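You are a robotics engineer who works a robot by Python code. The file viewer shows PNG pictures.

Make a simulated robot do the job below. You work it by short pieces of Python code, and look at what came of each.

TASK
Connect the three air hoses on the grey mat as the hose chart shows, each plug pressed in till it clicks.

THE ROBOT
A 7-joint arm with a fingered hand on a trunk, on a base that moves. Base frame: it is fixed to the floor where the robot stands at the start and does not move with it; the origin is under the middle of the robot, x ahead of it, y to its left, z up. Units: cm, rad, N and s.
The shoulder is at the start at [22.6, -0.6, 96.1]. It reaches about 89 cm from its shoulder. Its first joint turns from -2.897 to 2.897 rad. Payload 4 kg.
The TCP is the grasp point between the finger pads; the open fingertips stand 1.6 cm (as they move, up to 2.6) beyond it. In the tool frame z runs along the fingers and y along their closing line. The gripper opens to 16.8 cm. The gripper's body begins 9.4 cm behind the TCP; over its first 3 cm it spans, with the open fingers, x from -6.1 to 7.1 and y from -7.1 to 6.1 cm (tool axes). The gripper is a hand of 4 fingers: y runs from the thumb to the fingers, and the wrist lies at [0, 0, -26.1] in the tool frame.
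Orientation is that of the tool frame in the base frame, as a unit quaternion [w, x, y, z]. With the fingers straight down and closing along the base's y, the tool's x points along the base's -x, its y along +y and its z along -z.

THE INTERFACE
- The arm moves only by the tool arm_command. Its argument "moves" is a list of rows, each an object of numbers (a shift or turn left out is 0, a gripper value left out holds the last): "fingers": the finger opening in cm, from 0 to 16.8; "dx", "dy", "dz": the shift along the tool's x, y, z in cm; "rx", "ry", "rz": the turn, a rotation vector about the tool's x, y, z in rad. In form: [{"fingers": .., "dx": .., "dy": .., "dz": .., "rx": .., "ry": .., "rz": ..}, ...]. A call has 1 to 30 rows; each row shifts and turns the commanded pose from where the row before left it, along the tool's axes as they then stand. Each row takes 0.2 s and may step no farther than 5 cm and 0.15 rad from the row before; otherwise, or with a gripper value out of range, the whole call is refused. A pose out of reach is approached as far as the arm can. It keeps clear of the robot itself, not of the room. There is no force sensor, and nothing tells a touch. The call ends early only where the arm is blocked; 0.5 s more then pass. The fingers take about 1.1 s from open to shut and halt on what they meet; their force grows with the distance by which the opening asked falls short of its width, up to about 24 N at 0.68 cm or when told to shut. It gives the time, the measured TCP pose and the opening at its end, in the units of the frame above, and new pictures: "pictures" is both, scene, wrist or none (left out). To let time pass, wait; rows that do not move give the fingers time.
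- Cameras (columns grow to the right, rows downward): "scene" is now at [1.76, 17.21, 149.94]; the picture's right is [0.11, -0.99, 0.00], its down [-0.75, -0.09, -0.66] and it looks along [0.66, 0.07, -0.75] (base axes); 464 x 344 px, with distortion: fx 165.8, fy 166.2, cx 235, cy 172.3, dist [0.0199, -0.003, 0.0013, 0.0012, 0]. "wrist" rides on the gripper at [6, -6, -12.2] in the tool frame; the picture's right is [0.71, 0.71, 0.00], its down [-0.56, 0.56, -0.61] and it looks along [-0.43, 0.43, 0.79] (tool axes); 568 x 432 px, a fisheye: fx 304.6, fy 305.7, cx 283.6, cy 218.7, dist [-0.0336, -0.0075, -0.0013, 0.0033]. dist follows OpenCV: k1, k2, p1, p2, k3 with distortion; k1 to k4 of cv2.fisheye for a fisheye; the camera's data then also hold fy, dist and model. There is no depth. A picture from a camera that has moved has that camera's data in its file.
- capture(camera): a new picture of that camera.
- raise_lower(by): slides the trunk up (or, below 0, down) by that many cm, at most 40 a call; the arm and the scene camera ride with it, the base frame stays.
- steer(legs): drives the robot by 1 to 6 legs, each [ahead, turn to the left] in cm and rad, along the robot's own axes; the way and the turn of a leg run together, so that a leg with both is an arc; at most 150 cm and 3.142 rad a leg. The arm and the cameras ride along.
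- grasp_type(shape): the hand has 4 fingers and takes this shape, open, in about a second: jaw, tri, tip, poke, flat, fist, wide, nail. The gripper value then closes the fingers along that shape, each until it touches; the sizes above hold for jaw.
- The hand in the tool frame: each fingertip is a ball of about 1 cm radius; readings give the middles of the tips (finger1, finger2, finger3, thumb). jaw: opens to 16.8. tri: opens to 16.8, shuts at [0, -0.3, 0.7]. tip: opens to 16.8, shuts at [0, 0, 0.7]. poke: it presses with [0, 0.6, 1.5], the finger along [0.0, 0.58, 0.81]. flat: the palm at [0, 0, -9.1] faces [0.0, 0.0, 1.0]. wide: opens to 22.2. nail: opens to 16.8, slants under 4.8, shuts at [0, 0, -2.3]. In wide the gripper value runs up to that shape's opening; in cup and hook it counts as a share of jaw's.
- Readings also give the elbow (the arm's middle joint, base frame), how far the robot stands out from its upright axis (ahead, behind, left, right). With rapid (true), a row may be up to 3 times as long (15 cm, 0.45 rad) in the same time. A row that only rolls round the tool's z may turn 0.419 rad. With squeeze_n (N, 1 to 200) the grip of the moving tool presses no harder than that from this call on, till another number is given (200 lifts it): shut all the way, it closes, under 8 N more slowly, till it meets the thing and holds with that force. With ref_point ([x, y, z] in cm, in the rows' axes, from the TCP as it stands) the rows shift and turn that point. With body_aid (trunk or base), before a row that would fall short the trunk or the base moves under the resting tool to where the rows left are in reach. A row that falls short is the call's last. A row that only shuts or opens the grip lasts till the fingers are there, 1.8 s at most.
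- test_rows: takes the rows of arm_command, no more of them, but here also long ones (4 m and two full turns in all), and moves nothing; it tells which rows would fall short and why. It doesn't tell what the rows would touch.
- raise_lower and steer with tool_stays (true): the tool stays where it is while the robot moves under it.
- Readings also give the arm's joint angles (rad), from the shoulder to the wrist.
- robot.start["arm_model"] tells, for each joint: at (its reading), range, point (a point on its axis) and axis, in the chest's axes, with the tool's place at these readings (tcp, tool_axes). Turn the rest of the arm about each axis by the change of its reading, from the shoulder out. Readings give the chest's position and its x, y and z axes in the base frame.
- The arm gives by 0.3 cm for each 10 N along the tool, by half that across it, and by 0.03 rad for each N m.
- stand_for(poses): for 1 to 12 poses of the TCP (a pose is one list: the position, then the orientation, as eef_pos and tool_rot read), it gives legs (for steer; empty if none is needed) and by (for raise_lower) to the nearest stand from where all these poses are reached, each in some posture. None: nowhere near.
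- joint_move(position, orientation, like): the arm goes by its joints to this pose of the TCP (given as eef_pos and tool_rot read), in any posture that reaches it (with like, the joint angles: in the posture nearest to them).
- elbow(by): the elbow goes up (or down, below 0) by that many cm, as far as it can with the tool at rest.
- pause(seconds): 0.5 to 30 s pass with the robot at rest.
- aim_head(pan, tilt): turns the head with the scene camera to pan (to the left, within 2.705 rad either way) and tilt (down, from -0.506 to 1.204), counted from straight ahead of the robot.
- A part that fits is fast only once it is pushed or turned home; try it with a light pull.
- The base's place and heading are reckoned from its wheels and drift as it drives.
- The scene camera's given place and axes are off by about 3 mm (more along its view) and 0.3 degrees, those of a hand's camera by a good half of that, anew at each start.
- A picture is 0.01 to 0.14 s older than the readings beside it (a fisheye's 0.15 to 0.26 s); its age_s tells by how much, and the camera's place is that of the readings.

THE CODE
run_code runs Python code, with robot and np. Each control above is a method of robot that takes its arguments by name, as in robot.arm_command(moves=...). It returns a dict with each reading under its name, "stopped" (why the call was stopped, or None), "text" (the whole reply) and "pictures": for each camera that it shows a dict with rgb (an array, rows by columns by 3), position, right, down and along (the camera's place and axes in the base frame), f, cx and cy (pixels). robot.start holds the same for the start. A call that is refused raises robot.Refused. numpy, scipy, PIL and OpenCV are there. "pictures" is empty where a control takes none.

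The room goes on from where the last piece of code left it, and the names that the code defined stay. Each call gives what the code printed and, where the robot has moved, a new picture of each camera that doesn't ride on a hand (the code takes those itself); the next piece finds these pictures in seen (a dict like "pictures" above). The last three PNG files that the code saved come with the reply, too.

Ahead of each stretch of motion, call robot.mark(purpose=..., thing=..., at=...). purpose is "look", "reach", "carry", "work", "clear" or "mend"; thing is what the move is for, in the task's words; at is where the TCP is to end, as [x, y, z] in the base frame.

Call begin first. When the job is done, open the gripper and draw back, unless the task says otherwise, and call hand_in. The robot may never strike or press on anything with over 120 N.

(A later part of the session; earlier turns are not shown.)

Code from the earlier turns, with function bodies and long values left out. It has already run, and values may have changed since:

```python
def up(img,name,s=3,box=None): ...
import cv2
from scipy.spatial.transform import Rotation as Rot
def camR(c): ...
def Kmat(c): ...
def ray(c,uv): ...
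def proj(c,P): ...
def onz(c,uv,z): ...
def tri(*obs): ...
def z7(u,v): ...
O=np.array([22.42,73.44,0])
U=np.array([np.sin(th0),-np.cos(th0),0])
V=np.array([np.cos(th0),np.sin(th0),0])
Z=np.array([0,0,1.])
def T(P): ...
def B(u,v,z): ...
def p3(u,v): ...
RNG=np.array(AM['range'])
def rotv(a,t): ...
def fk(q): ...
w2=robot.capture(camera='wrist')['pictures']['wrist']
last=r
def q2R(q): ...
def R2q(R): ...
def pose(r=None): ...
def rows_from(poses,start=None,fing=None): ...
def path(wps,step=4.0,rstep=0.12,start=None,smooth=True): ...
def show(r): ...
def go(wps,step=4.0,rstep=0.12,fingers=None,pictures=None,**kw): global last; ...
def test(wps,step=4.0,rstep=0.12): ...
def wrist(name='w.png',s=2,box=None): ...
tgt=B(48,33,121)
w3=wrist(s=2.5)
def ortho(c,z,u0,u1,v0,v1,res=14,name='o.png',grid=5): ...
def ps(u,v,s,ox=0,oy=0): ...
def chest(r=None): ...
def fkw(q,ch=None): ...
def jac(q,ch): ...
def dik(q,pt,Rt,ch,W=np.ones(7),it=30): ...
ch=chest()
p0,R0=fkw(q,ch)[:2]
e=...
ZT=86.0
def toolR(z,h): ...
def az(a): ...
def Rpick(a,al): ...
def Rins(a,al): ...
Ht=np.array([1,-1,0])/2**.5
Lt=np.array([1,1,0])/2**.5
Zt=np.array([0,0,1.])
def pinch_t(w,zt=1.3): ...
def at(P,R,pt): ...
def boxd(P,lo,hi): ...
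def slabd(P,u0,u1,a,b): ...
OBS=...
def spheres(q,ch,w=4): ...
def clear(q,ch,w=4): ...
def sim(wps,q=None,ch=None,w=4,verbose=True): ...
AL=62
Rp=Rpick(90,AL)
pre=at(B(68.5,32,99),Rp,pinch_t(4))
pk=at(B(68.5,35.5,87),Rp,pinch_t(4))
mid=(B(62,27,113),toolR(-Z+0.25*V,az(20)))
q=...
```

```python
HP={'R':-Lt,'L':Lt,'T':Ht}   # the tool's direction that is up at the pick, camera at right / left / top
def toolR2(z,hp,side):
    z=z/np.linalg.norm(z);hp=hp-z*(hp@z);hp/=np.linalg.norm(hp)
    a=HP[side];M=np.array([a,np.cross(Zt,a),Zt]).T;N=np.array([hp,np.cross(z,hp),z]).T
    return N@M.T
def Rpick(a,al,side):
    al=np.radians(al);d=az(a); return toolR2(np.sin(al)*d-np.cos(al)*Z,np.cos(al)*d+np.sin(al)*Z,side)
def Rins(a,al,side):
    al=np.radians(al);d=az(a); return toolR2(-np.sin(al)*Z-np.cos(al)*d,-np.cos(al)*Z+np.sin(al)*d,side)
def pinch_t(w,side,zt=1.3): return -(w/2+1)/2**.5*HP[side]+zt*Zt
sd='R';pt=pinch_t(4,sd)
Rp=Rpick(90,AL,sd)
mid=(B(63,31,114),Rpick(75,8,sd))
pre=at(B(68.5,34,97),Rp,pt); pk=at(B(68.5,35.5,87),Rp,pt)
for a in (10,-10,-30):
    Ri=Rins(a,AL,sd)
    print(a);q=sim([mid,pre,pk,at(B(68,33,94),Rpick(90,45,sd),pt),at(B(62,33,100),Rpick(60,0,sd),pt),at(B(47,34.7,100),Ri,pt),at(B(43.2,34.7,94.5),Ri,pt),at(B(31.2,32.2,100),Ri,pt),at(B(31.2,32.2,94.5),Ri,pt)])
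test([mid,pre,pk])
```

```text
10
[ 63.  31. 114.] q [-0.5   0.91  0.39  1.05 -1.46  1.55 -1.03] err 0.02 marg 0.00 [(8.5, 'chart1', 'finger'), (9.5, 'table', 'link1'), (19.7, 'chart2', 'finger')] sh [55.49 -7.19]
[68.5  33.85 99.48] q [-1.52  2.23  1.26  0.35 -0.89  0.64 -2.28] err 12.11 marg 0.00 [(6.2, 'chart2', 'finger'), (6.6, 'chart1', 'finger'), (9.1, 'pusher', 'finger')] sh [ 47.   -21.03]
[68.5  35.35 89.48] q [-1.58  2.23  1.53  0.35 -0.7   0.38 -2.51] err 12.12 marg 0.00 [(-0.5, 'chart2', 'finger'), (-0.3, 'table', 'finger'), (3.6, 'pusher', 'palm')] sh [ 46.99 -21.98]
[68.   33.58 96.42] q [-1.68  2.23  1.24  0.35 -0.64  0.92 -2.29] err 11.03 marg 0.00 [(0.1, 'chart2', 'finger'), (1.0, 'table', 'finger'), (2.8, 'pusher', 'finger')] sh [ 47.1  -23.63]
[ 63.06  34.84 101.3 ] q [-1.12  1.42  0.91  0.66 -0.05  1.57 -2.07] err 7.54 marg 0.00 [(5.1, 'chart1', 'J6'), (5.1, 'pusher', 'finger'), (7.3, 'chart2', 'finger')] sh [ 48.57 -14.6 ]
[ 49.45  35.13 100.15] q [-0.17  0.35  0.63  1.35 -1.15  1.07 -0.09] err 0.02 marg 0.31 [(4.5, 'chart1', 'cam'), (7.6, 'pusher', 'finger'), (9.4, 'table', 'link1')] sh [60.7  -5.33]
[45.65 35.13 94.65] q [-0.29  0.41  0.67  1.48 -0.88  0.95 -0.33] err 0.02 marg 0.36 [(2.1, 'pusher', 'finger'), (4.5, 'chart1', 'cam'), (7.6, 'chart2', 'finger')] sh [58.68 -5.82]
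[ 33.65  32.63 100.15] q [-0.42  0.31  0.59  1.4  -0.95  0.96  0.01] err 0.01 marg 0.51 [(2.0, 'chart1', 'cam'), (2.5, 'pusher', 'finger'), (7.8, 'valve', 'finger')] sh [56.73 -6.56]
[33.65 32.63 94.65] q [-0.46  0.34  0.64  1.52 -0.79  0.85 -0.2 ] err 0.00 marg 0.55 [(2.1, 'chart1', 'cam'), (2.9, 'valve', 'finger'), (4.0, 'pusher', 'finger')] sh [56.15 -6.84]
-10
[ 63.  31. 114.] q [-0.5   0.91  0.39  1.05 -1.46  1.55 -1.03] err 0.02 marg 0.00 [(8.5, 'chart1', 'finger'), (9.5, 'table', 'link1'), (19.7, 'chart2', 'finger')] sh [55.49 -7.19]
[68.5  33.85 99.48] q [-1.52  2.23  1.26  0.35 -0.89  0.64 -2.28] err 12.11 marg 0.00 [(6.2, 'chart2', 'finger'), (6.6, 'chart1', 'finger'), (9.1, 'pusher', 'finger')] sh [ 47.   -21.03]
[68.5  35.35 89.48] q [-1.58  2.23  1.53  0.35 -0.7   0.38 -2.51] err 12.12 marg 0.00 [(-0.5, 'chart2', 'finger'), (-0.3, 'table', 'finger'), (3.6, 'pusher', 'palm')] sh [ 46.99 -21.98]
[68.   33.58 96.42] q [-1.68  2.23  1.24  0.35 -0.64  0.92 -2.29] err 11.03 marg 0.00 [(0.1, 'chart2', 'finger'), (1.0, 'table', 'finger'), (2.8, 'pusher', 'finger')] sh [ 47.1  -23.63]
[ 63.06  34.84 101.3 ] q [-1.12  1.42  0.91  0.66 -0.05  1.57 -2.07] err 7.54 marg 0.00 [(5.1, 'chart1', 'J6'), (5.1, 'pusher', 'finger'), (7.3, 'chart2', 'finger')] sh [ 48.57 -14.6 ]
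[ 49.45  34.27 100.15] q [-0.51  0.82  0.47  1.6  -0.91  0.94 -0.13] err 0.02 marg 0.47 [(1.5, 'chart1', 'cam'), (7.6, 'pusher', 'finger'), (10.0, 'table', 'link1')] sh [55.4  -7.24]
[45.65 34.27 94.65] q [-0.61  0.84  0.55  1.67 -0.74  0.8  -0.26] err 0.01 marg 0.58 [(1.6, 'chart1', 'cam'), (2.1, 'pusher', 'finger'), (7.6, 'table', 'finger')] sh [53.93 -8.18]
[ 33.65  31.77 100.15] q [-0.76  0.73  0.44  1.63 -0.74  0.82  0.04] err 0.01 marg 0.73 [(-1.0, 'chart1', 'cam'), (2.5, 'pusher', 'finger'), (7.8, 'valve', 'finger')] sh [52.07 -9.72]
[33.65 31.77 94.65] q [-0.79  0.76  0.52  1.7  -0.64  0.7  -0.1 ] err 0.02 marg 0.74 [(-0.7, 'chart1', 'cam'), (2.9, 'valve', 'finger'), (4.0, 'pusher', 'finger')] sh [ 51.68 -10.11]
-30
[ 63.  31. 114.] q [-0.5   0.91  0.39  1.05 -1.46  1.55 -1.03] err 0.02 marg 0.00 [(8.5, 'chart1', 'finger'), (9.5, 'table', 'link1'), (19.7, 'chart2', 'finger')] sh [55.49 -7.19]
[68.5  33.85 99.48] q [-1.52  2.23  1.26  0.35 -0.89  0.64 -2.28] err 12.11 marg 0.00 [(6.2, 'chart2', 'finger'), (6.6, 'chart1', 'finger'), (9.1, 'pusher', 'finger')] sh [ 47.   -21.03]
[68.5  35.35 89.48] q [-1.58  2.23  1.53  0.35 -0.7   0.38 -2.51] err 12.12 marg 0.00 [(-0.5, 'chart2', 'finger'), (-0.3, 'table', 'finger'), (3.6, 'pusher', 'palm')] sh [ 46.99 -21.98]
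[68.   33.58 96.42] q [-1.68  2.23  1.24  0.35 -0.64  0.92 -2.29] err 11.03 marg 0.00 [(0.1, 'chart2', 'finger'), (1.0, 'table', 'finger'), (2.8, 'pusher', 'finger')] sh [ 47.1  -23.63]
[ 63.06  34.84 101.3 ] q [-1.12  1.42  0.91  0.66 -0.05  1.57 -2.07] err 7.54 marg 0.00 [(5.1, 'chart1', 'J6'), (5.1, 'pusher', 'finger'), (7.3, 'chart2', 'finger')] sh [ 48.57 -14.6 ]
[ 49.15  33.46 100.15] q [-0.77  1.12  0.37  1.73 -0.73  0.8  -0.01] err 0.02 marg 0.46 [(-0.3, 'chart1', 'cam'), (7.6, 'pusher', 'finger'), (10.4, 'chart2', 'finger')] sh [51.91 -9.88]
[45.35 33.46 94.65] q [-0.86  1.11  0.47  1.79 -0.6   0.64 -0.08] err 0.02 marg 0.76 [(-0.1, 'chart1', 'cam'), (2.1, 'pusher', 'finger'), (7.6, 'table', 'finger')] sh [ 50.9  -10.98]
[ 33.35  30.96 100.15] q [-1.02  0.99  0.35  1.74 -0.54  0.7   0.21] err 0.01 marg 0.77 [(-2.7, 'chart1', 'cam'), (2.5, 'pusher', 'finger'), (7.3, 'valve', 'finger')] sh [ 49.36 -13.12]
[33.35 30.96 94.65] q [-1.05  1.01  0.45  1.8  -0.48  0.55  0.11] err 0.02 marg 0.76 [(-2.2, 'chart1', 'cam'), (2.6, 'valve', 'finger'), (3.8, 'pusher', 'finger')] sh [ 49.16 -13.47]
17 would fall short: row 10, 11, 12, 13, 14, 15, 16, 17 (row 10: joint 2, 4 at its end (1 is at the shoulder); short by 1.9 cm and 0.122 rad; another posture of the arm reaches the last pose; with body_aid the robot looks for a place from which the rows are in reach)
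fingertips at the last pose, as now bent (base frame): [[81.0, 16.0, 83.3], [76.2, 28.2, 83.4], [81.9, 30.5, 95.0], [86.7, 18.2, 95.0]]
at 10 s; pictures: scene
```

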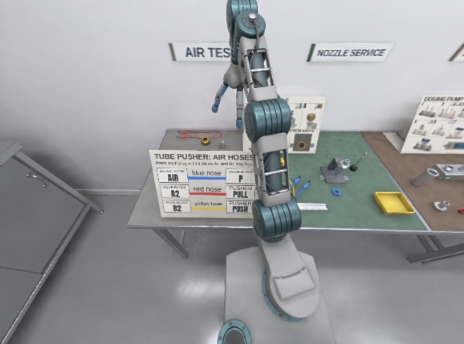

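```python
def ik(wp,q0,ch=None,j1=None):
    ch=ch or chest();q=np.array(q0,float);W=np.ones(7)
    if j1 is not None: q[0]=j1;W[0]=0
    q,e=dik(q,wp[0],wp[1],ch,W,it=300);return q,e
def orth(R): u,_,vt=np.linalg.svd(R);return u@vt
def jpath(qs,ch=None,n=8):
    ch=ch or chest();out=[]
    for a,b in zip(qs[:-1],qs[1:]):
        for t in np.linspace(0,1,n+1)[1:]:
            p,R=fkw(np.array(a)+(np.array(b)-np.array(a))*t,ch)[:2];out.append((p,orth(R)))
    return out
qpre,e=ik(pre,[0,0.1,0.3,2,0,-0.3,-2.3],j1=-0.1);print(qpre,e)
qpk,e=ik(pk,qpre,j1=-0.1);print(qpk,e,clear(qpk,chest())[:4])
qn=np.array(last['joint angles'])
wp=jpath([qn,qpre],n=10);q=sim(wp+[pk])
test(wp+[pk])
```

```text
[-0.1   0.76  0.26  2.   -0.65  0.22 -2.71] 14.604338495687266
[-0.1   0.53  0.67  2.   -0.41 -0.3  -2.71] 14.727608727802064 [(-0.9, 'chart2', 'finger'), (0.0, 'table', 'finger'), (3.3, 'pusher', 'finger'), (10.6, 'chart1', 'link1')]
[ 51.6   36.56 118.48] q [-0.23  0.04  0.47  0.78 -0.07  1.83 -1.44] err 0.01 marg 0.03 [(9.5, 'table', 'link1'), (10.6, 'chart1', 'link1'), (15.9, 'chart2', 'finger')] sh [59.73 -5.53]
[ 54.98  39.46 116.03] q [-0.17  0.07  0.44  0.92 -0.17  1.65 -1.53] err 0.02 marg 0.21 [(9.4, 'table', 'link1'), (10.5, 'chart1', 'link1'), (12.5, 'chart2', 'finger')] sh [60.66 -5.34]
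[ 58.22  41.67 113.56] q [-0.3   0.37  0.46  1.   -0.37  1.49 -1.61] err 0.01 marg 0.39 [(9.4, 'table', 'link1'), (9.8, 'chart2', 'finger'), (10.5, 'chart1', 'link1')] sh [58.59 -5.85]
[ 61.2   43.22 111.14] q [-0.39  0.58  0.47  1.08 -0.39  1.33 -1.83] err 0.01 marg 0.55 [(7.8, 'chart2', 'finger'), (9.7, 'table', 'link1'), (10.9, 'chart1', 'link1')] sh [57.16 -6.38]
[ 63.86  44.17 108.87] q [-0.41  0.69  0.46  1.2  -0.42  1.16 -2.  ] err 0.01 marg 0.71 [(6.4, 'chart2', 'finger'), (9.9, 'table', 'link1'), (11.2, 'chart1', 'link1')] sh [56.92 -6.48]
[ 66.19  44.62 106.86] q [-0.41  0.79  0.45  1.32 -0.48  0.98 -2.15] err 0.01 marg 0.85 [(5.6, 'chart2', 'finger'), (9.9, 'table', 'link1'), (11.3, 'chart1', 'link1')] sh [56.84 -6.51]
[ 68.21  44.65 105.22] q [-0.41  0.89  0.44  1.43 -0.54  0.82 -2.3 ] err 0.01 marg 0.71 [(5.0, 'chart2', 'finger'), (9.9, 'table', 'link1'), (11.3, 'chart1', 'link1')] sh [56.78 -6.54]
[ 70.03  44.35 104.04] q [-0.42  0.99  0.43  1.55 -0.6   0.65 -2.44] err 0.01 marg 0.56 [(4.9, 'chart2', 'finger'), (9.9, 'table', 'link1'), (11.4, 'chart1', 'link1')] sh [56.69 -6.58]
[ 71.75  43.79 103.38] q [-0.43  1.1   0.42  1.67 -0.67  0.48 -2.58] err 0.02 marg 0.42 [(5.0, 'chart2', 'finger'), (9.9, 'table', 'link1'), (11.4, 'chart1', 'link1')] sh [56.56 -6.64]
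[ 73.55  42.99 103.25] q [-0.44  1.2   0.41  1.78 -0.73  0.32 -2.72] err 0.02 marg 0.29 [(5.6, 'chart2', 'finger'), (10.0, 'table', 'link1'), (11.5, 'chart1', 'link1')] sh [56.37 -6.73]
[68.5  35.35 89.48] q [-1.51  2.21  0.91  1.72 -0.65 -0.38 -3.  ] err 0.01 marg 0.00 [(0.2, 'pusher', 'finger'), (0.7, 'table', 'finger'), (3.6, 'chart1', 'J6')] sh [ 47.01 -20.83]
17 every row is in reach
fingertips at the last pose, as now bent (base frame): [[81.0, 16.0, 83.3], [76.1, 28.2, 83.3], [81.9, 30.5, 95.0], [86.7, 18.2, 95.0]]
at 10 s; pictures: scene
```

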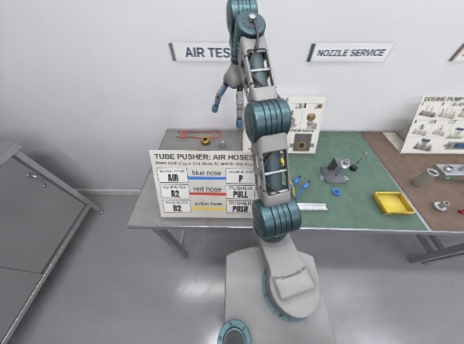

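```python
def dik(q,pt,Rt,ch,W=np.ones(7),it=30):
    q=np.array(q,float)
    for _ in range(it):
        p,R,J=jac(q,ch); e=np.r_[pt-p,Rot.from_matrix(Rt@R.T).as_rotvec()*30]
        if np.linalg.norm(e)<0.02: break
        w=W.copy()
        for _2 in range(3):
            dq=(w[:,None]*J.T)@np.linalg.solve(J@(w[:,None]*J.T)+1.0*np.eye(6),e)
            dq*=min(1,0.1/max(1e-9,abs(dq).max()))
            bad=((q+dq>RNG[:,1])&(dq>0))|((q+dq<RNG[:,0])&(dq<0))
            if not (bad&(w>0)).any(): break
            w[bad]=0
        q=np.clip(q+dq,RNG[:,0],RNG[:,1])
    return q,np.linalg.norm(e)
def jsim(qa,qb,ch=None,w=4,n=10):
    ch=ch or chest()
    for t in np.linspace(0,1,n+1):
        q=np.array(qa)+(np.array(qb)-np.array(qa))*t;print('%.1f'%t,T(fkw(q,ch)[0]),clear(q,ch,w)[:3])
pre=at(B(68.5,33,98),Rp,pt)
for j1 in (0.9,1.2):
    qpre,e=ik(pre,[0,-1.4,0.3,2,0,-0.3,-2.0],j1=j1);print(qpre,e)
jsim(qn,qpre,w=5)
for a in (10,-10):
    Ri=Rins(a,AL,sd)
    print(a);q=sim([pk,at(B(68,33,94),Rpick(90,45,sd),pt),at(B(64,34,99),Rpick(70,10,sd),pt),at(B(47,34.7,100),Ri,pt),at(B(43.2,34.7,94.5),Ri,pt),at(B(31.2,32.2,100),Ri,pt),at(B(31.2,32.2,94.5),Ri,pt)],q=qpre)
```

```text
[ 0.9  -1.43  0.13  2.56  0.54 -0.5  -1.81] 0.010865152808121302
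[ 1.2  -1.72  0.26  2.36  0.51 -0.44 -1.86] 0.013372797478883142
0.0 [ 48.22  32.96 120.88] [(9.6, 'table', 'link1'), (10.7, 'chart1', 'link1'), (19.6, 'chart2', 'finger')]
0.1 [ 48.62  37.06 117.6 ] [(9.4, 'table', 'link1'), (10.6, 'chart1', 'link1'), (14.8, 'chart2', 'finger')]
0.2 [ 49.7   40.3  114.29] [(9.3, 'table', 'link1'), (10.8, 'chart2', 'finger'), (11.1, 'chart1', 'link1')]
0.3 [ 51.44  42.63 111.07] [(7.7, 'chart2', 'finger'), (9.4, 'table', 'link1'), (12.3, 'chart1', 'link1')]
0.4 [ 53.78  44.02 108.05] [(5.6, 'chart2', 'finger'), (9.6, 'table', 'link1'), (12.8, 'chart1', 'cam')]
0.5 [ 56.57  44.44 105.39] [(4.6, 'chart2', 'finger'), (10.0, 'table', 'link1'), (11.8, 'chart1', 'J5')]
0.6 [ 59.57  43.91 103.21] [(4.7, 'chart2', 'finger'), (8.8, 'chart1', 'J5'), (9.8, 'pusher', 'finger')]
0.7 [ 62.53  42.45 101.62] [(4.8, 'chart1', 'J6'), (5.8, 'chart2', 'finger'), (7.6, 'pusher', 'finger')]
0.8 [ 65.18  40.11 100.67] [(1.1, 'chart1', 'J6'), (6.7, 'pusher', 'finger'), (8.1, 'chart2', 'finger')]
0.9 [ 67.23  36.9  100.32] [(2.9, 'chart1', 'J6'), (6.4, 'pusher', 'finger'), (11.3, 'table', 'finger')]
1.0 [ 68.5   32.85 100.49] [(6.1, 'pusher', 'finger'), (6.3, 'chart1', 'palm'), (11.4, 'table', 'finger')]
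10
[68.5  35.35 89.48] q [ 1.17 -1.67  0.72  2.22  0.61 -0.72 -1.67] err 0.02 marg 0.21 [(0.2, 'pusher', 'finger'), (0.7, 'table', 'finger'), (3.5, 'chart1', 'J5')] sh [ 78.85 -15.15]
[68.   33.58 96.42] q [ 1.09 -1.49  0.26  2.21  0.28 -0.07 -2.04] err 0.02 marg 0.30 [(0.0, 'pusher', 'finger'), (1.5, 'table', 'finger'), (3.6, 'chart1', 'J6')] sh [ 78.25 -13.89]
[ 64.64  35.75 100.65] q [ 0.72 -1.02  0.43  1.49  0.22  1.07 -1.9 ] err 0.02 marg 0.38 [(3.3, 'pusher', 'finger'), (3.5, 'chart1', 'J6'), (8.7, 'table', 'finger')] sh [74.44 -9.12]
[ 49.45  35.13 100.15] q [ 0.26 -0.24  0.64  1.32 -1.06  1.01 -0.  ] err 0.02 marg 0.40 [(4.5, 'chart1', 'cam'), (7.6, 'pusher', 'finger'), (9.2, 'chart2', 'finger')] sh [67.66 -5.59]
[45.65 35.13 94.65] q [ 0.25 -0.35  0.69  1.44 -0.82  0.88 -0.18] err 0.02 marg 0.45 [(2.1, 'pusher', 'finger'), (4.5, 'chart1', 'cam'), (7.6, 'chart2', 'finger')] sh [67.59 -5.57]
[ 33.65  32.63 100.15] q [ 0.06 -0.36  0.62  1.33 -0.87  0.92  0.13] err 0.01 marg 0.59 [(2.0, 'chart1', 'cam'), (2.5, 'pusher', 'finger'), (7.8, 'valve', 'finger')] sh [64.4 -5.1]
[33.65 32.63 94.65] q [ 0.09 -0.42  0.68  1.44 -0.72  0.8  -0.04] err 0.02 marg 0.62 [(2.1, 'chart1', 'cam'), (2.9, 'valve', 'finger'), (4.0, 'pusher', 'finger')] sh [64.98 -5.14]
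-10
[68.5  35.35 89.48] q [ 1.17 -1.67  0.72  2.22  0.61 -0.72 -1.67] err 0.02 marg 0.21 [(0.2, 'pusher', 'finger'), (0.7, 'table', 'finger'), (3.5, 'chart1', 'J5')] sh [ 78.85 -15.15]
[68.   33.58 96.42] q [ 1.09 -1.49  0.26  2.21  0.28 -0.07 -2.04] err 0.02 marg 0.30 [(0.0, 'pusher', 'finger'), (1.5, 'table', 'finger'), (3.6, 'chart1', 'J6')] sh [ 78.25 -13.89]
[ 64.64  35.75 100.65] q [ 0.72 -1.02  0.43  1.49  0.22  1.07 -1.9 ] err 0.02 marg 0.38 [(3.3, 'pusher', 'finger'), (3.5, 'chart1', 'J6'), (8.7, 'table', 'finger')] sh [74.44 -9.12]
[ 49.45  34.27 100.15] q [ 0.52 -0.65  0.46  1.59 -0.7   0.8   0.11] err 0.02 marg 0.76 [(1.5, 'chart1', 'cam'), (7.6, 'pusher', 'finger'), (9.7, 'chart2', 'finger')] sh [71.71 -7.2 ]
[45.65 34.27 94.65] q [ 0.48 -0.71  0.55  1.65 -0.57  0.65  0.04] err 0.02 marg 0.79 [(1.6, 'chart1', 'cam'), (2.1, 'pusher', 'finger'), (7.6, 'table', 'finger')] sh [71.16 -6.91]
[ 33.65  31.77 100.15] q [ 0.28 -0.75  0.48  1.55 -0.53  0.73  0.3 ] err 0.01 marg 0.90 [(-1.0, 'chart1', 'cam'), (2.5, 'pusher', 'finger'), (7.8, 'valve', 'finger')] sh [68.07 -5.7 ]
[33.65 31.77 94.65] q [ 0.3  -0.78  0.56  1.62 -0.46  0.59  0.21] err 0.02 marg 0.95 [(-0.7, 'chart1', 'cam'), (2.9, 'valve', 'finger'), (4.0, 'pusher', 'finger')] sh [68.37 -5.78]
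at 10 s; pictures: none, as the robot has not moved
```

```python
m1=(B(65,35,116),toolR(-Z,az(-25)))
q1=sim([m1],w=8)
pre=at(B(69.5,33,98),Rp,pt);qpre,e=ik(pre,qpre,j1=1.2)
jsim(q1,qpre,w=5)
robot.mark(purpose='reach',thing='yellow hose, first plug',at=list(map(float,pk[0])))
go([m1],fingers=5.0)
print(last['fingertips'])
w4=wrist(s=2.5)
```

```text
[ 65.  35. 116.] q [-0.01  0.06  0.35  1.05  0.    1.74 -1.96] err 0.02 marg 0.03 [(9.3, 'table', 'link1'), (10.4, 'chart1', 'finger'), (14.6, 'chart2', 'finger')] sh [63.29 -5.08]
0.0 [ 65.    34.99 116.  ] [(9.3, 'table', 'link1'), (11.0, 'chart1', 'link1'), (15.9, 'chart2', 'finger')]
0.1 [ 65.28  38.04 112.85] [(9.4, 'table', 'link1'), (11.8, 'chart1', 'link1'), (12.1, 'chart2', 'finger')]
0.2 [ 65.78  40.31 109.89] [(9.2, 'chart2', 'finger'), (9.5, 'table', 'link1'), (13.0, 'chart1', 'link1')]
0.3 [ 66.49  41.8  107.17] [(7.0, 'chart2', 'finger'), (9.7, 'table', 'link1'), (14.5, 'chart1', 'link1')]
0.4 [ 67.36  42.55 104.79] [(5.7, 'chart2', 'finger'), (10.1, 'table', 'link1'), (12.8, 'pusher', 'finger')]
0.5 [ 68.32  42.57 102.82] [(5.3, 'chart2', 'finger'), (10.5, 'table', 'link1'), (10.8, 'pusher', 'finger')]
0.6 [ 69.22  41.91 101.34] [(5.7, 'chart2', 'finger'), (8.6, 'chart1', 'J6'), (8.8, 'pusher', 'finger')]
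0.7 [ 69.94  40.61 100.37] [(5.1, 'chart1', 'J6'), (7.0, 'chart2', 'finger'), (7.3, 'pusher', 'finger')]
0.8 [70.31 38.67 99.94] [(3.5, 'chart1', 'J6'), (6.6, 'pusher', 'finger'), (9.1, 'chart2', 'finger')]
0.9 [ 70.19  36.1  100.  ] [(5.1, 'chart1', 'J6'), (6.3, 'pusher', 'finger'), (11.1, 'table', 'finger')]
1.0 [ 69.5   32.85 100.48] [(6.3, 'pusher', 'finger'), (7.2, 'chart1', 'palm'), (11.4, 'table', 'finger')]
t 11.4 stopped None tcp [ 79.23  26.26 115.88] T [ 64.89  35.26 115.88] w 7.02 q [-0.037, 0.094, 0.38, 1.009, 0.002, 1.754, -1.972] elbowT [ 63.72   7.82 133.25] trunk [-58.8, 0.2]
  err [ 0.2   0.2  -0.12] [-0.  0.  0.]
[[4.76, -0.04, 0.65], [0.04, 4.57, 0.76], [-4.75, -0.03, 0.65], [0.01, -4.19, 0.62]]
at 12 s; pictures: scene, w.png
```

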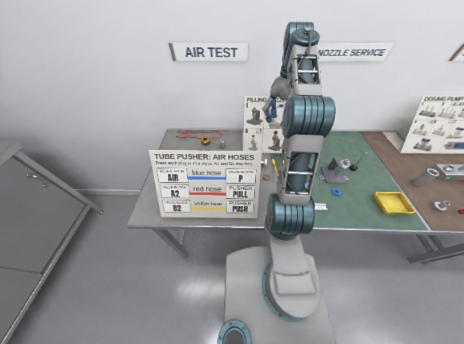

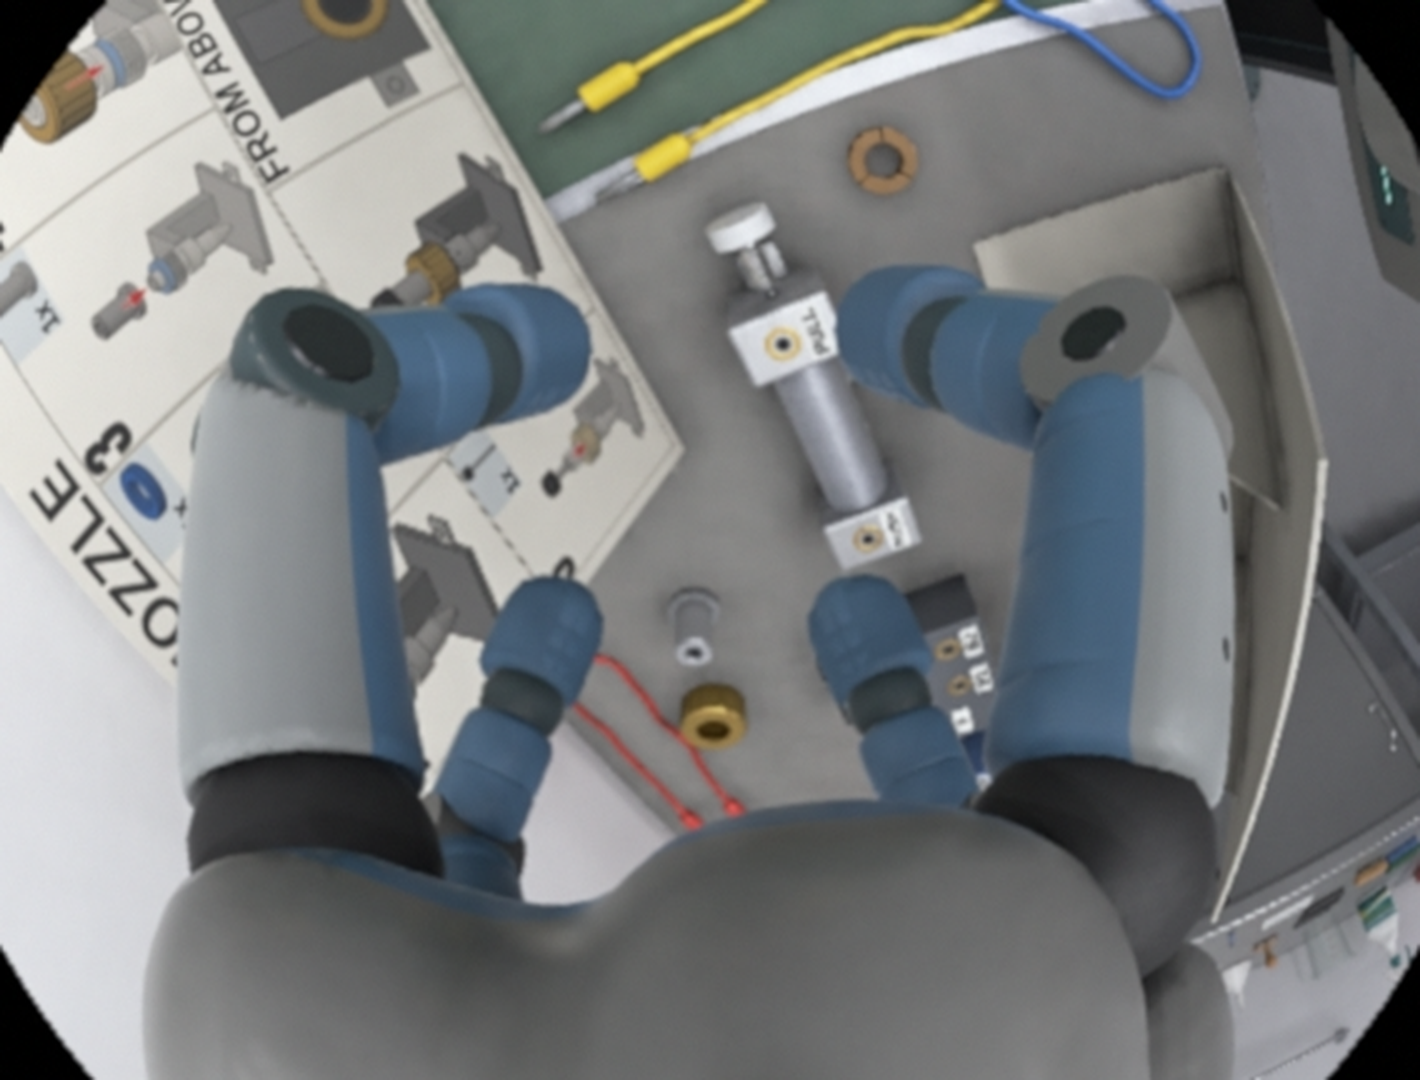

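```python
rc=robot.capture(camera='wrist');print(rc['text'])
w4=rc['pictures']['wrist'];up(w4['rgb'],'w.png',2.5)
print({k:v for k,v in w4.items() if k!='rgb'})
```

```text
taken
{'position': array([ 78.67,  17.61, 128.11]), 'right': array([-1.  ,  0.06,  0.  ]), 'down': array([0.05, 0.79, 0.61]), 'along': array([ 0.03,  0.61, -0.79]), 'f': 304.6, 'cx': 283.6, 'cy': 218.7, 'fy': 305.7, 'dist': array([-0.03, -0.01, -0.  ,  0.  ]), 'model': 'fisheye', 'age_s': 0.183}
at 12 s; pictures: w.png
```

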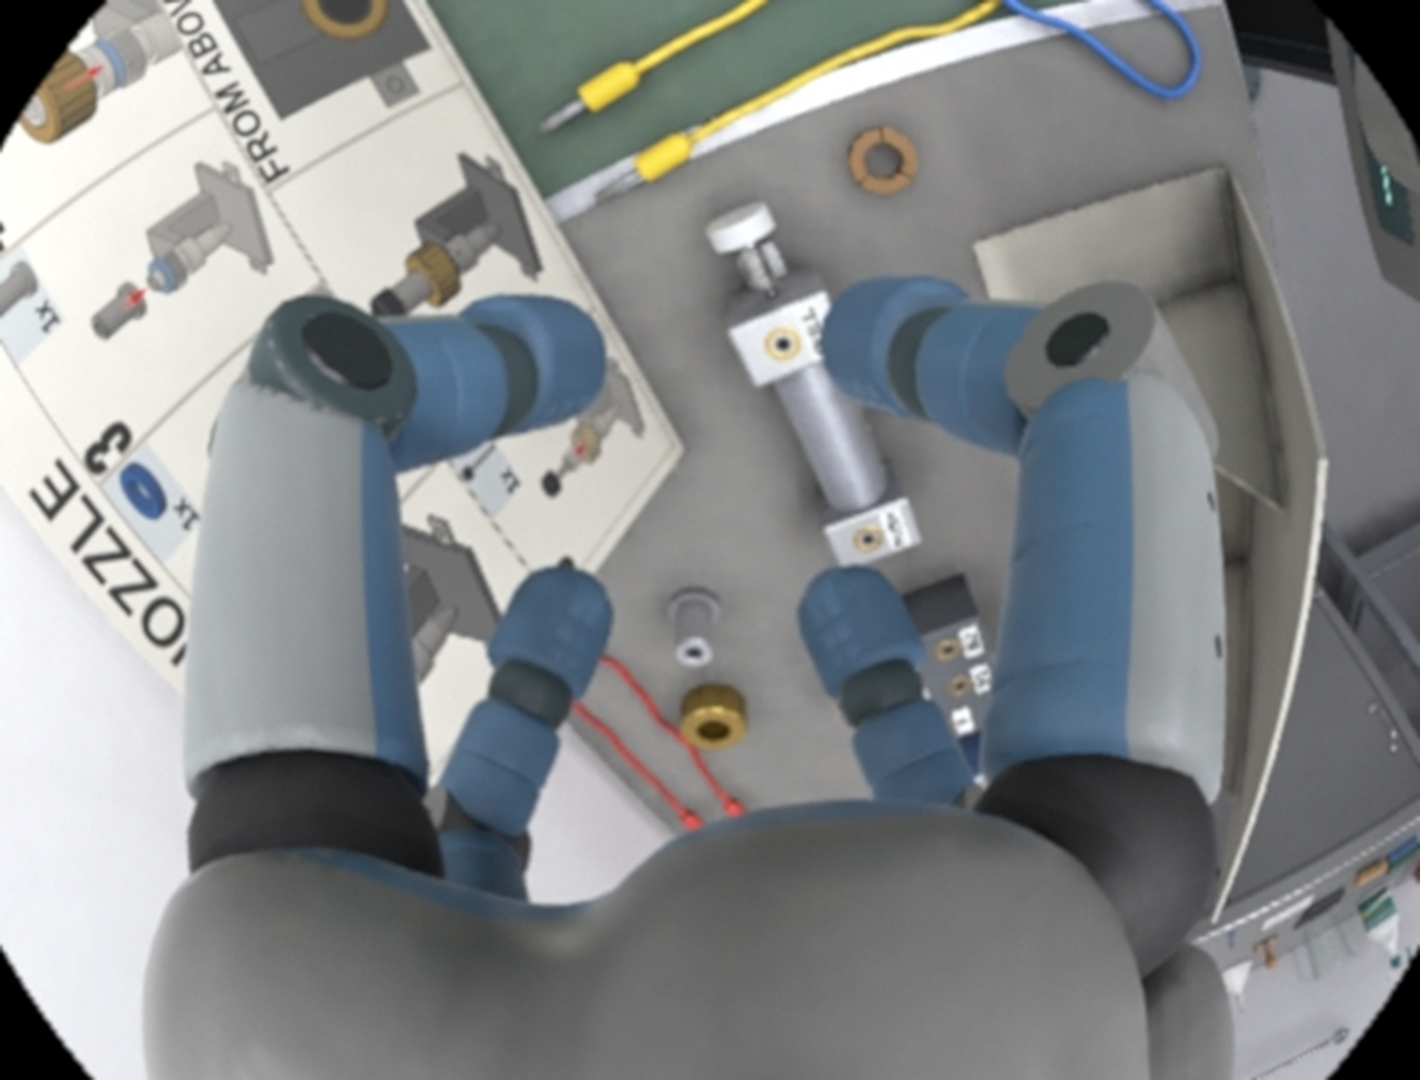

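```python
last=robot.pause(seconds=0.5);print(last['gripper_width'],last['fingertips'])
w4=wrist(s=2.5)
def camtool(c,r=None):
    p,R=pose(r);d=dict(c);d['position']=R.T@(c['position']-p)
    for k in('right','down','along'):d[k]=R.T@c[k]
    return d
ct=camtool(w4);print({k:ct[k] for k in('position','right','down','along')})
def onplane(c,uv,P0,n):
    d=ray(c,uv);return c['position']+d*((np.array(P0)-c['position'])@n)/(d@n)
print('tips px',proj(ct,last['fingertips'])*2.5)
for off in (1.0,1.3):
    print('open knuckle',onplane(ct,ps(1131,320,2.5),[0,-off,0],np.array([0,1.,0])),onplane(ct,ps(272,322,2.5),[off,0,0],np.array([1.,0,0])))
    print('w7 knuckle',onplane(ct,ps(1078,338,2.5),[0,-off,0],np.array([0,1.,0])),onplane(ct,ps(346,348,2.5),[off,0,0],np.array([1.,0,0])))
def dark(c,uv,r=3,sig=0.8):
    g=cv2.GaussianBlur(c['rgb'].astype(np.float32).mean(2),(0,0),sig)
    x0,y0=int(round(uv[0])),int(round(uv[1]));P=g[y0-r:y0+r+1,x0-r:x0+r+1];j,i=np.unravel_index(P.argmin(),P.shape);x0+=i-r;y0+=j-r
    P=g[y0-2:y0+3,x0-2:x0+3];w=np.maximum(0,(P.min()+0.6*(np.median(np.r_[P[0],P[-1],P[:,0],P[:,-1]])-P.min()))-P);yy,xx=np.mgrid[-2:3,-2:3]
    return np.array([x0+(w*xx).sum()/w.sum(),y0+(w*yy).sum()/w.sum()])
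U3=dict(PULL=(565,116),PUSH=(747,281),B2=(908,390),A2=(848,439),B1=(947,437),A1=(888,481),P=(955,497),AIR=(1025,580))
U3={k:dark(w3,ps(*v,2.5),r=1) for k,v in U3.items()}
for n,b in dict(PULL=(783,344),PUSH=(868,539),B2=(947,649),B1=(959,686)).items():
    P,e=tri((w3,U3[n]),(w4,dark(w4,ps(*b,2.5),r=1)));print(n,T(P),e)
for n,a,b in [('chart2 BL',(555,268),(683,450)),('yeltip',(333,55),(542,128)),('yelbody',(428,27),(663,158)),('nozzle top',(637,472),(694,653))]:
    P,e=tri((w3,ps(*a,2.5)),(w4,ps(*b,2.5)));print(n,T(P),e)
ortho(w4,86.9,58,82,20,46,res=40,name='o1.png',grid=2)
```

```text
5.02 [[3.37, -0.02, 0.62], [0.0, 3.32, 0.58], [-3.44, -0.04, 0.62], [-0.01, -3.43, 0.79]]
{'position': array([  6.24,  -6.05, -12.22]), 'right': array([0.71, 0.71, 0.  ]), 'down': array([-0.56,  0.56, -0.62]), 'along': array([-0.44,  0.43,  0.79])}
tips px [[828.73 389.18]
 [809.3  582.87]
 [594.67 583.63]
 [575.5  384.81]]
open knuckle [ 7.82 -1.   -4.98] [ 1.   -7.83 -4.96]
w7 knuckle [ 7.2 -1.  -4.6] [ 1.   -6.94 -4.45]
open knuckle [ 7.73 -1.3  -5.41] [ 1.3  -7.73 -5.38]
w7 knuckle [ 7.14 -1.3  -5.06] [ 1.3  -6.89 -4.9 ]
PULL [57.28 34.46 91.68] [array([ 0.3, -0.4]), array([-0.4,  0.3])]
PUSH [43.35 34.49 91.55] [array([ 0.2, -0.3]), array([-0.3,  0.2])]
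B2 [31.4  32.04 91.63] [array([ 0.2, -0.3]), array([-0.2,  0.2])]
B1 [27.09 32.01 91.71] [array([ 0.1, -0.2]), array([-0.1,  0.1])]
chart2 BL [51.43 43.22 87.08] [array([-0.,  0.]), array([ 0., -0.])]
yeltip [72.8  41.4  86.64] [array([ 0.5, -0.9]), array([-1. ,  0.8])]
yelbody [68.25 36.26 87.3 ] [array([ 0.2, -0.4]), array([-0.4,  0.3])]
nozzle top [38.94 48.47 91.41] [array([ 0.1, -0.2]), array([-0.2,  0.1])]
at 12 s; pictures: scene, w.png, o1.png
```

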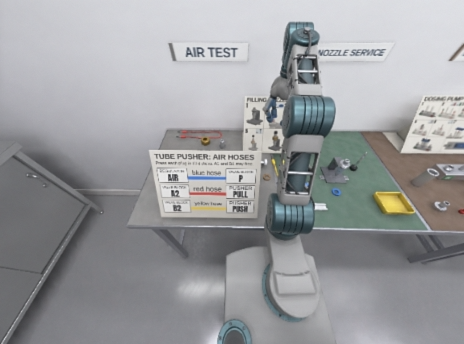

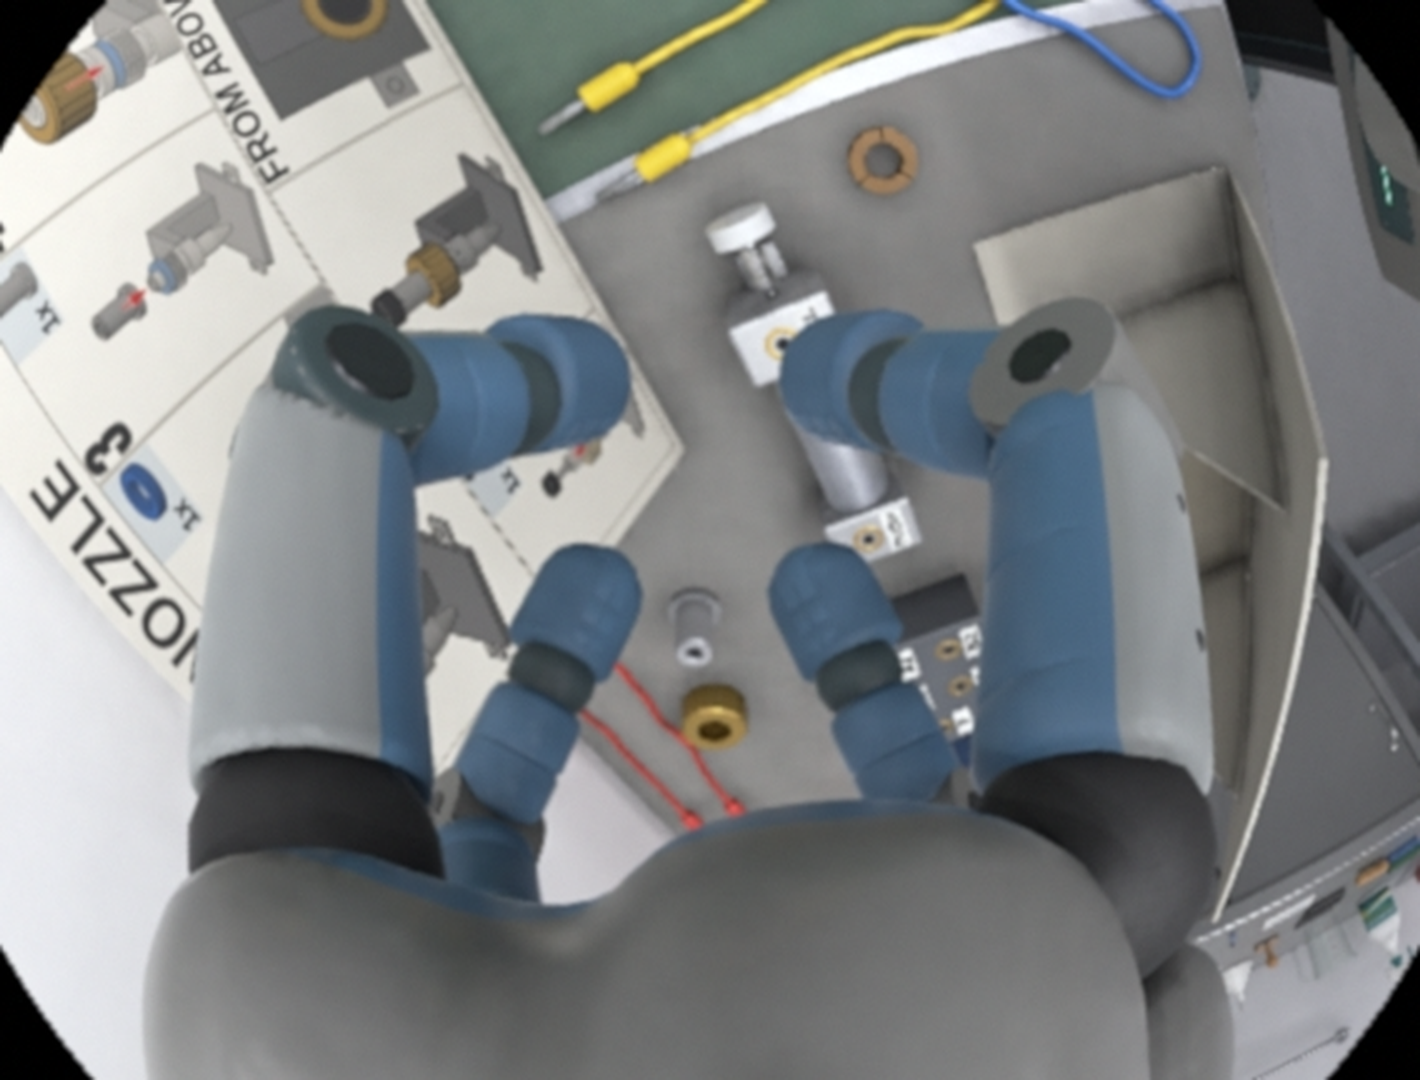

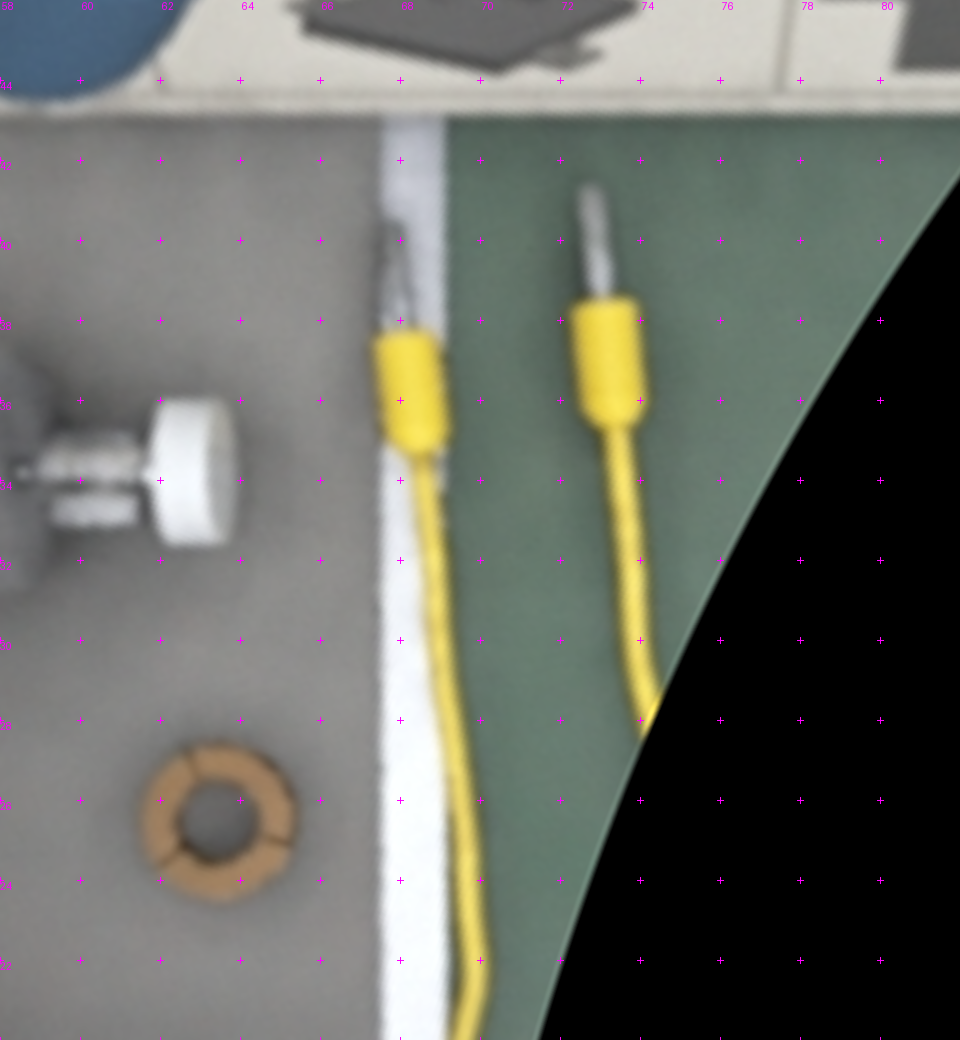

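```python
ZT=86.2
def spheres(q,ch,w=4):
    p,R,pts,axs=fkw(q,ch);S=[]
    def seg(n,a,b,r,k=4):
        for t in np.linspace(0,1,k):S.append((n,a+(b-a)*t,r))
    seg('link1',pts[0]+4*Z,pts[1]-3*Z,5);seg('J3',pts[2]-3*axs[2],pts[2]+3*axs[2],6,2);seg('upper',pts[2],pts[3],5.5,6);seg('J4',pts[3]-3*axs[3],pts[3]+3*axs[3],6,2)
    seg('fore',pts[3],pts[4],5,5);seg('J5',pts[4]-2.5*axs[4],pts[4]+2.5*axs[4],4.8,2);seg('J6',pts[5]-2.5*axs[5],pts[5]+2.5*axs[5],5,2);seg('neck',pts[5],p-17*R[:,2],4)
    S.append(('palm',p-13.5*R[:,2],4.8));S.append(('cam',p+R@np.array([6.4,-6.4,-13.2]),2.8))
    rk=min(7.8,5.2+0.25*w)
    for d in np.array([[1,0,0],[0,1,0],[-1,0,0],[0,-1,0.]]):
        S.append(('palm',p+R@(3.6*d-12*Zt),2.6));K=p+R@(rk*d-4.5*Zt);tp=p+R@((w/2+.95)*d+0.65*Zt)
        seg('prox',p+R@(4.5*d-10*Zt),K,1.35);seg('dist',K,K+0.7*(tp-K),1.1)
    return S
OBS['pusher']=lambda P:np.minimum(boxd(P,(41,30.6,ZT),(59.5,37.1,91.7)),boxd(P,(59,32.3,ZT),(64.3,35.8,90.7)))
OBS['valve']=lambda P:boxd(P,(19.8,28.8,ZT),(34,42,91.7))
OBS['washer']=lambda P:boxd(P,(61.5,23.5,ZT),(65.4,27.4,87.2))
def pinch_t(w,side,zt=0.65): return -(w/2+.95)/2**.5*HP[side]+zt*Zt
AL=55;pt=pinch_t(4.4,sd)
Rp=Rpick(100,AL,sd)
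pk=at(B(68.35,35.6,87.2),Rp,pt);pre=at(B(69.3,33,95),Rp,pt)
qpre,e=ik(pre,qpre,j1=1.15);print(qpre,e)
jsim(last['joint angles'],qpre,w=5)
q=sim([pk],q=qpre,w=4.4);print(clear(q,chest(),4.4))
```

```text
[ 1.15 -1.36  0.26  2.34  0.04 -0.41 -2.31] 0.00010293768248889906
0.0 [ 64.9   35.35 115.93] [(9.1, 'table', 'link1'), (10.8, 'chart1', 'link1'), (14.6, 'chart2', 'prox')]
0.1 [ 65.87  38.43 112.83] [(9.1, 'table', 'link1'), (11.2, 'chart2', 'prox'), (11.5, 'chart1', 'link1')]
0.2 [ 66.7   40.82 109.88] [(8.4, 'chart2', 'dist'), (9.2, 'table', 'link1'), (12.6, 'chart1', 'link1')]
0.3 [ 67.41  42.48 107.15] [(6.1, 'chart2', 'dist'), (9.4, 'table', 'link1'), (14.0, 'chart1', 'link1')]
0.4 [ 67.99  43.39 104.66] [(4.7, 'chart2', 'dist'), (9.7, 'table', 'link1'), (13.2, 'pusher', 'dist')]
0.5 [ 68.46  43.56 102.48] [(4.1, 'chart2', 'dist'), (10.2, 'table', 'link1'), (11.3, 'pusher', 'dist')]
0.6 [ 68.81  42.99 100.62] [(4.3, 'chart2', 'dist'), (9.2, 'pusher', 'dist'), (10.7, 'table', 'link1')]
0.7 [69.06 41.69 99.14] [(5.1, 'chart2', 'dist'), (7.1, 'pusher', 'dist'), (8.7, 'chart1', 'J6')]
0.8 [69.2  39.69 98.06] [(5.3, 'pusher', 'dist'), (6.7, 'chart2', 'dist'), (7.0, 'chart1', 'J6')]
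0.9 [69.23 37.03 97.4 ] [(4.4, 'pusher', 'dist'), (7.2, 'chart1', 'J6'), (8.3, 'table', 'dist')]
1.0 [69.17 33.73 97.2 ] [(4.2, 'pusher', 'dist'), (7.5, 'washer', 'dist'), (7.9, 'table', 'dist')]
[68.22 36.33 89.4 ] q [ 1.09 -1.31  0.58  2.24  0.05 -0.63 -2.29] err 0.01 marg 0.23 [(0.1, 'pusher', 'dist'), (0.2, 'table', 'dist'), (0.9, 'washer', 'prox')] sh [ 78.29 -13.9 ]
[(0.1, 'pusher', 'dist'), (0.2, 'table', 'dist'), (0.9, 'washer', 'prox'), (6.5, 'chart1', 'J6'), (6.6, 'chart2', 'dist'), (25.5, 'nozzle', 'prox'), (27.7, 'wall', 'dist'), (28.9, 'valve', 'prox'), (35.0, 'ring', 'prox'), (48.8, 'reg', 'prox')]
at 12 s; pictures: none, as the robot has not moved
```

```python
Rp=Rpick(102,AL,sd)
pre=at(B(69.3,33,94),Rp,pt);qpre,e=ik(pre,qpre,j1=1.15)
def jmove(wp,like):
    global last
    last=robot.joint_move(position=[float(x) for x in wp[0]],orientation=R2q(wp[1]),like=[float(x) for x in like]);show(last)
    p,R=pose(); print('  err',p-wp[0],np.round(Rot.from_matrix(R@wp[1].T).as_rotvec(),3))
jmove(pre,qpre)
import time
time.sleep(0.4)
w5=wrist(s=2.5);r5=last
print(camtool(w5)['position'],last['fingertips'])
```

```text
t 15.2 stopped None tcp [79.48 21.77 96.09] T [69.15 33.82 96.09] w 5.11 q [1.166, -1.342, 0.311, 2.327, -0.019, -0.457, -2.382] elbowT [ 76.46  -3.65 134.41] trunk [-58.8, 0.2]
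  err [ 0.09  0.03 -0.11] [-0. -0. -0.]
[  6.16  -6.01 -12.32] [[3.37, -0.02, 0.62], [0.0, 3.32, 0.58], [-3.44, -0.04, 0.62], [0.0, -3.39, 0.54]]
at 15 s; pictures: scene, w.png
```

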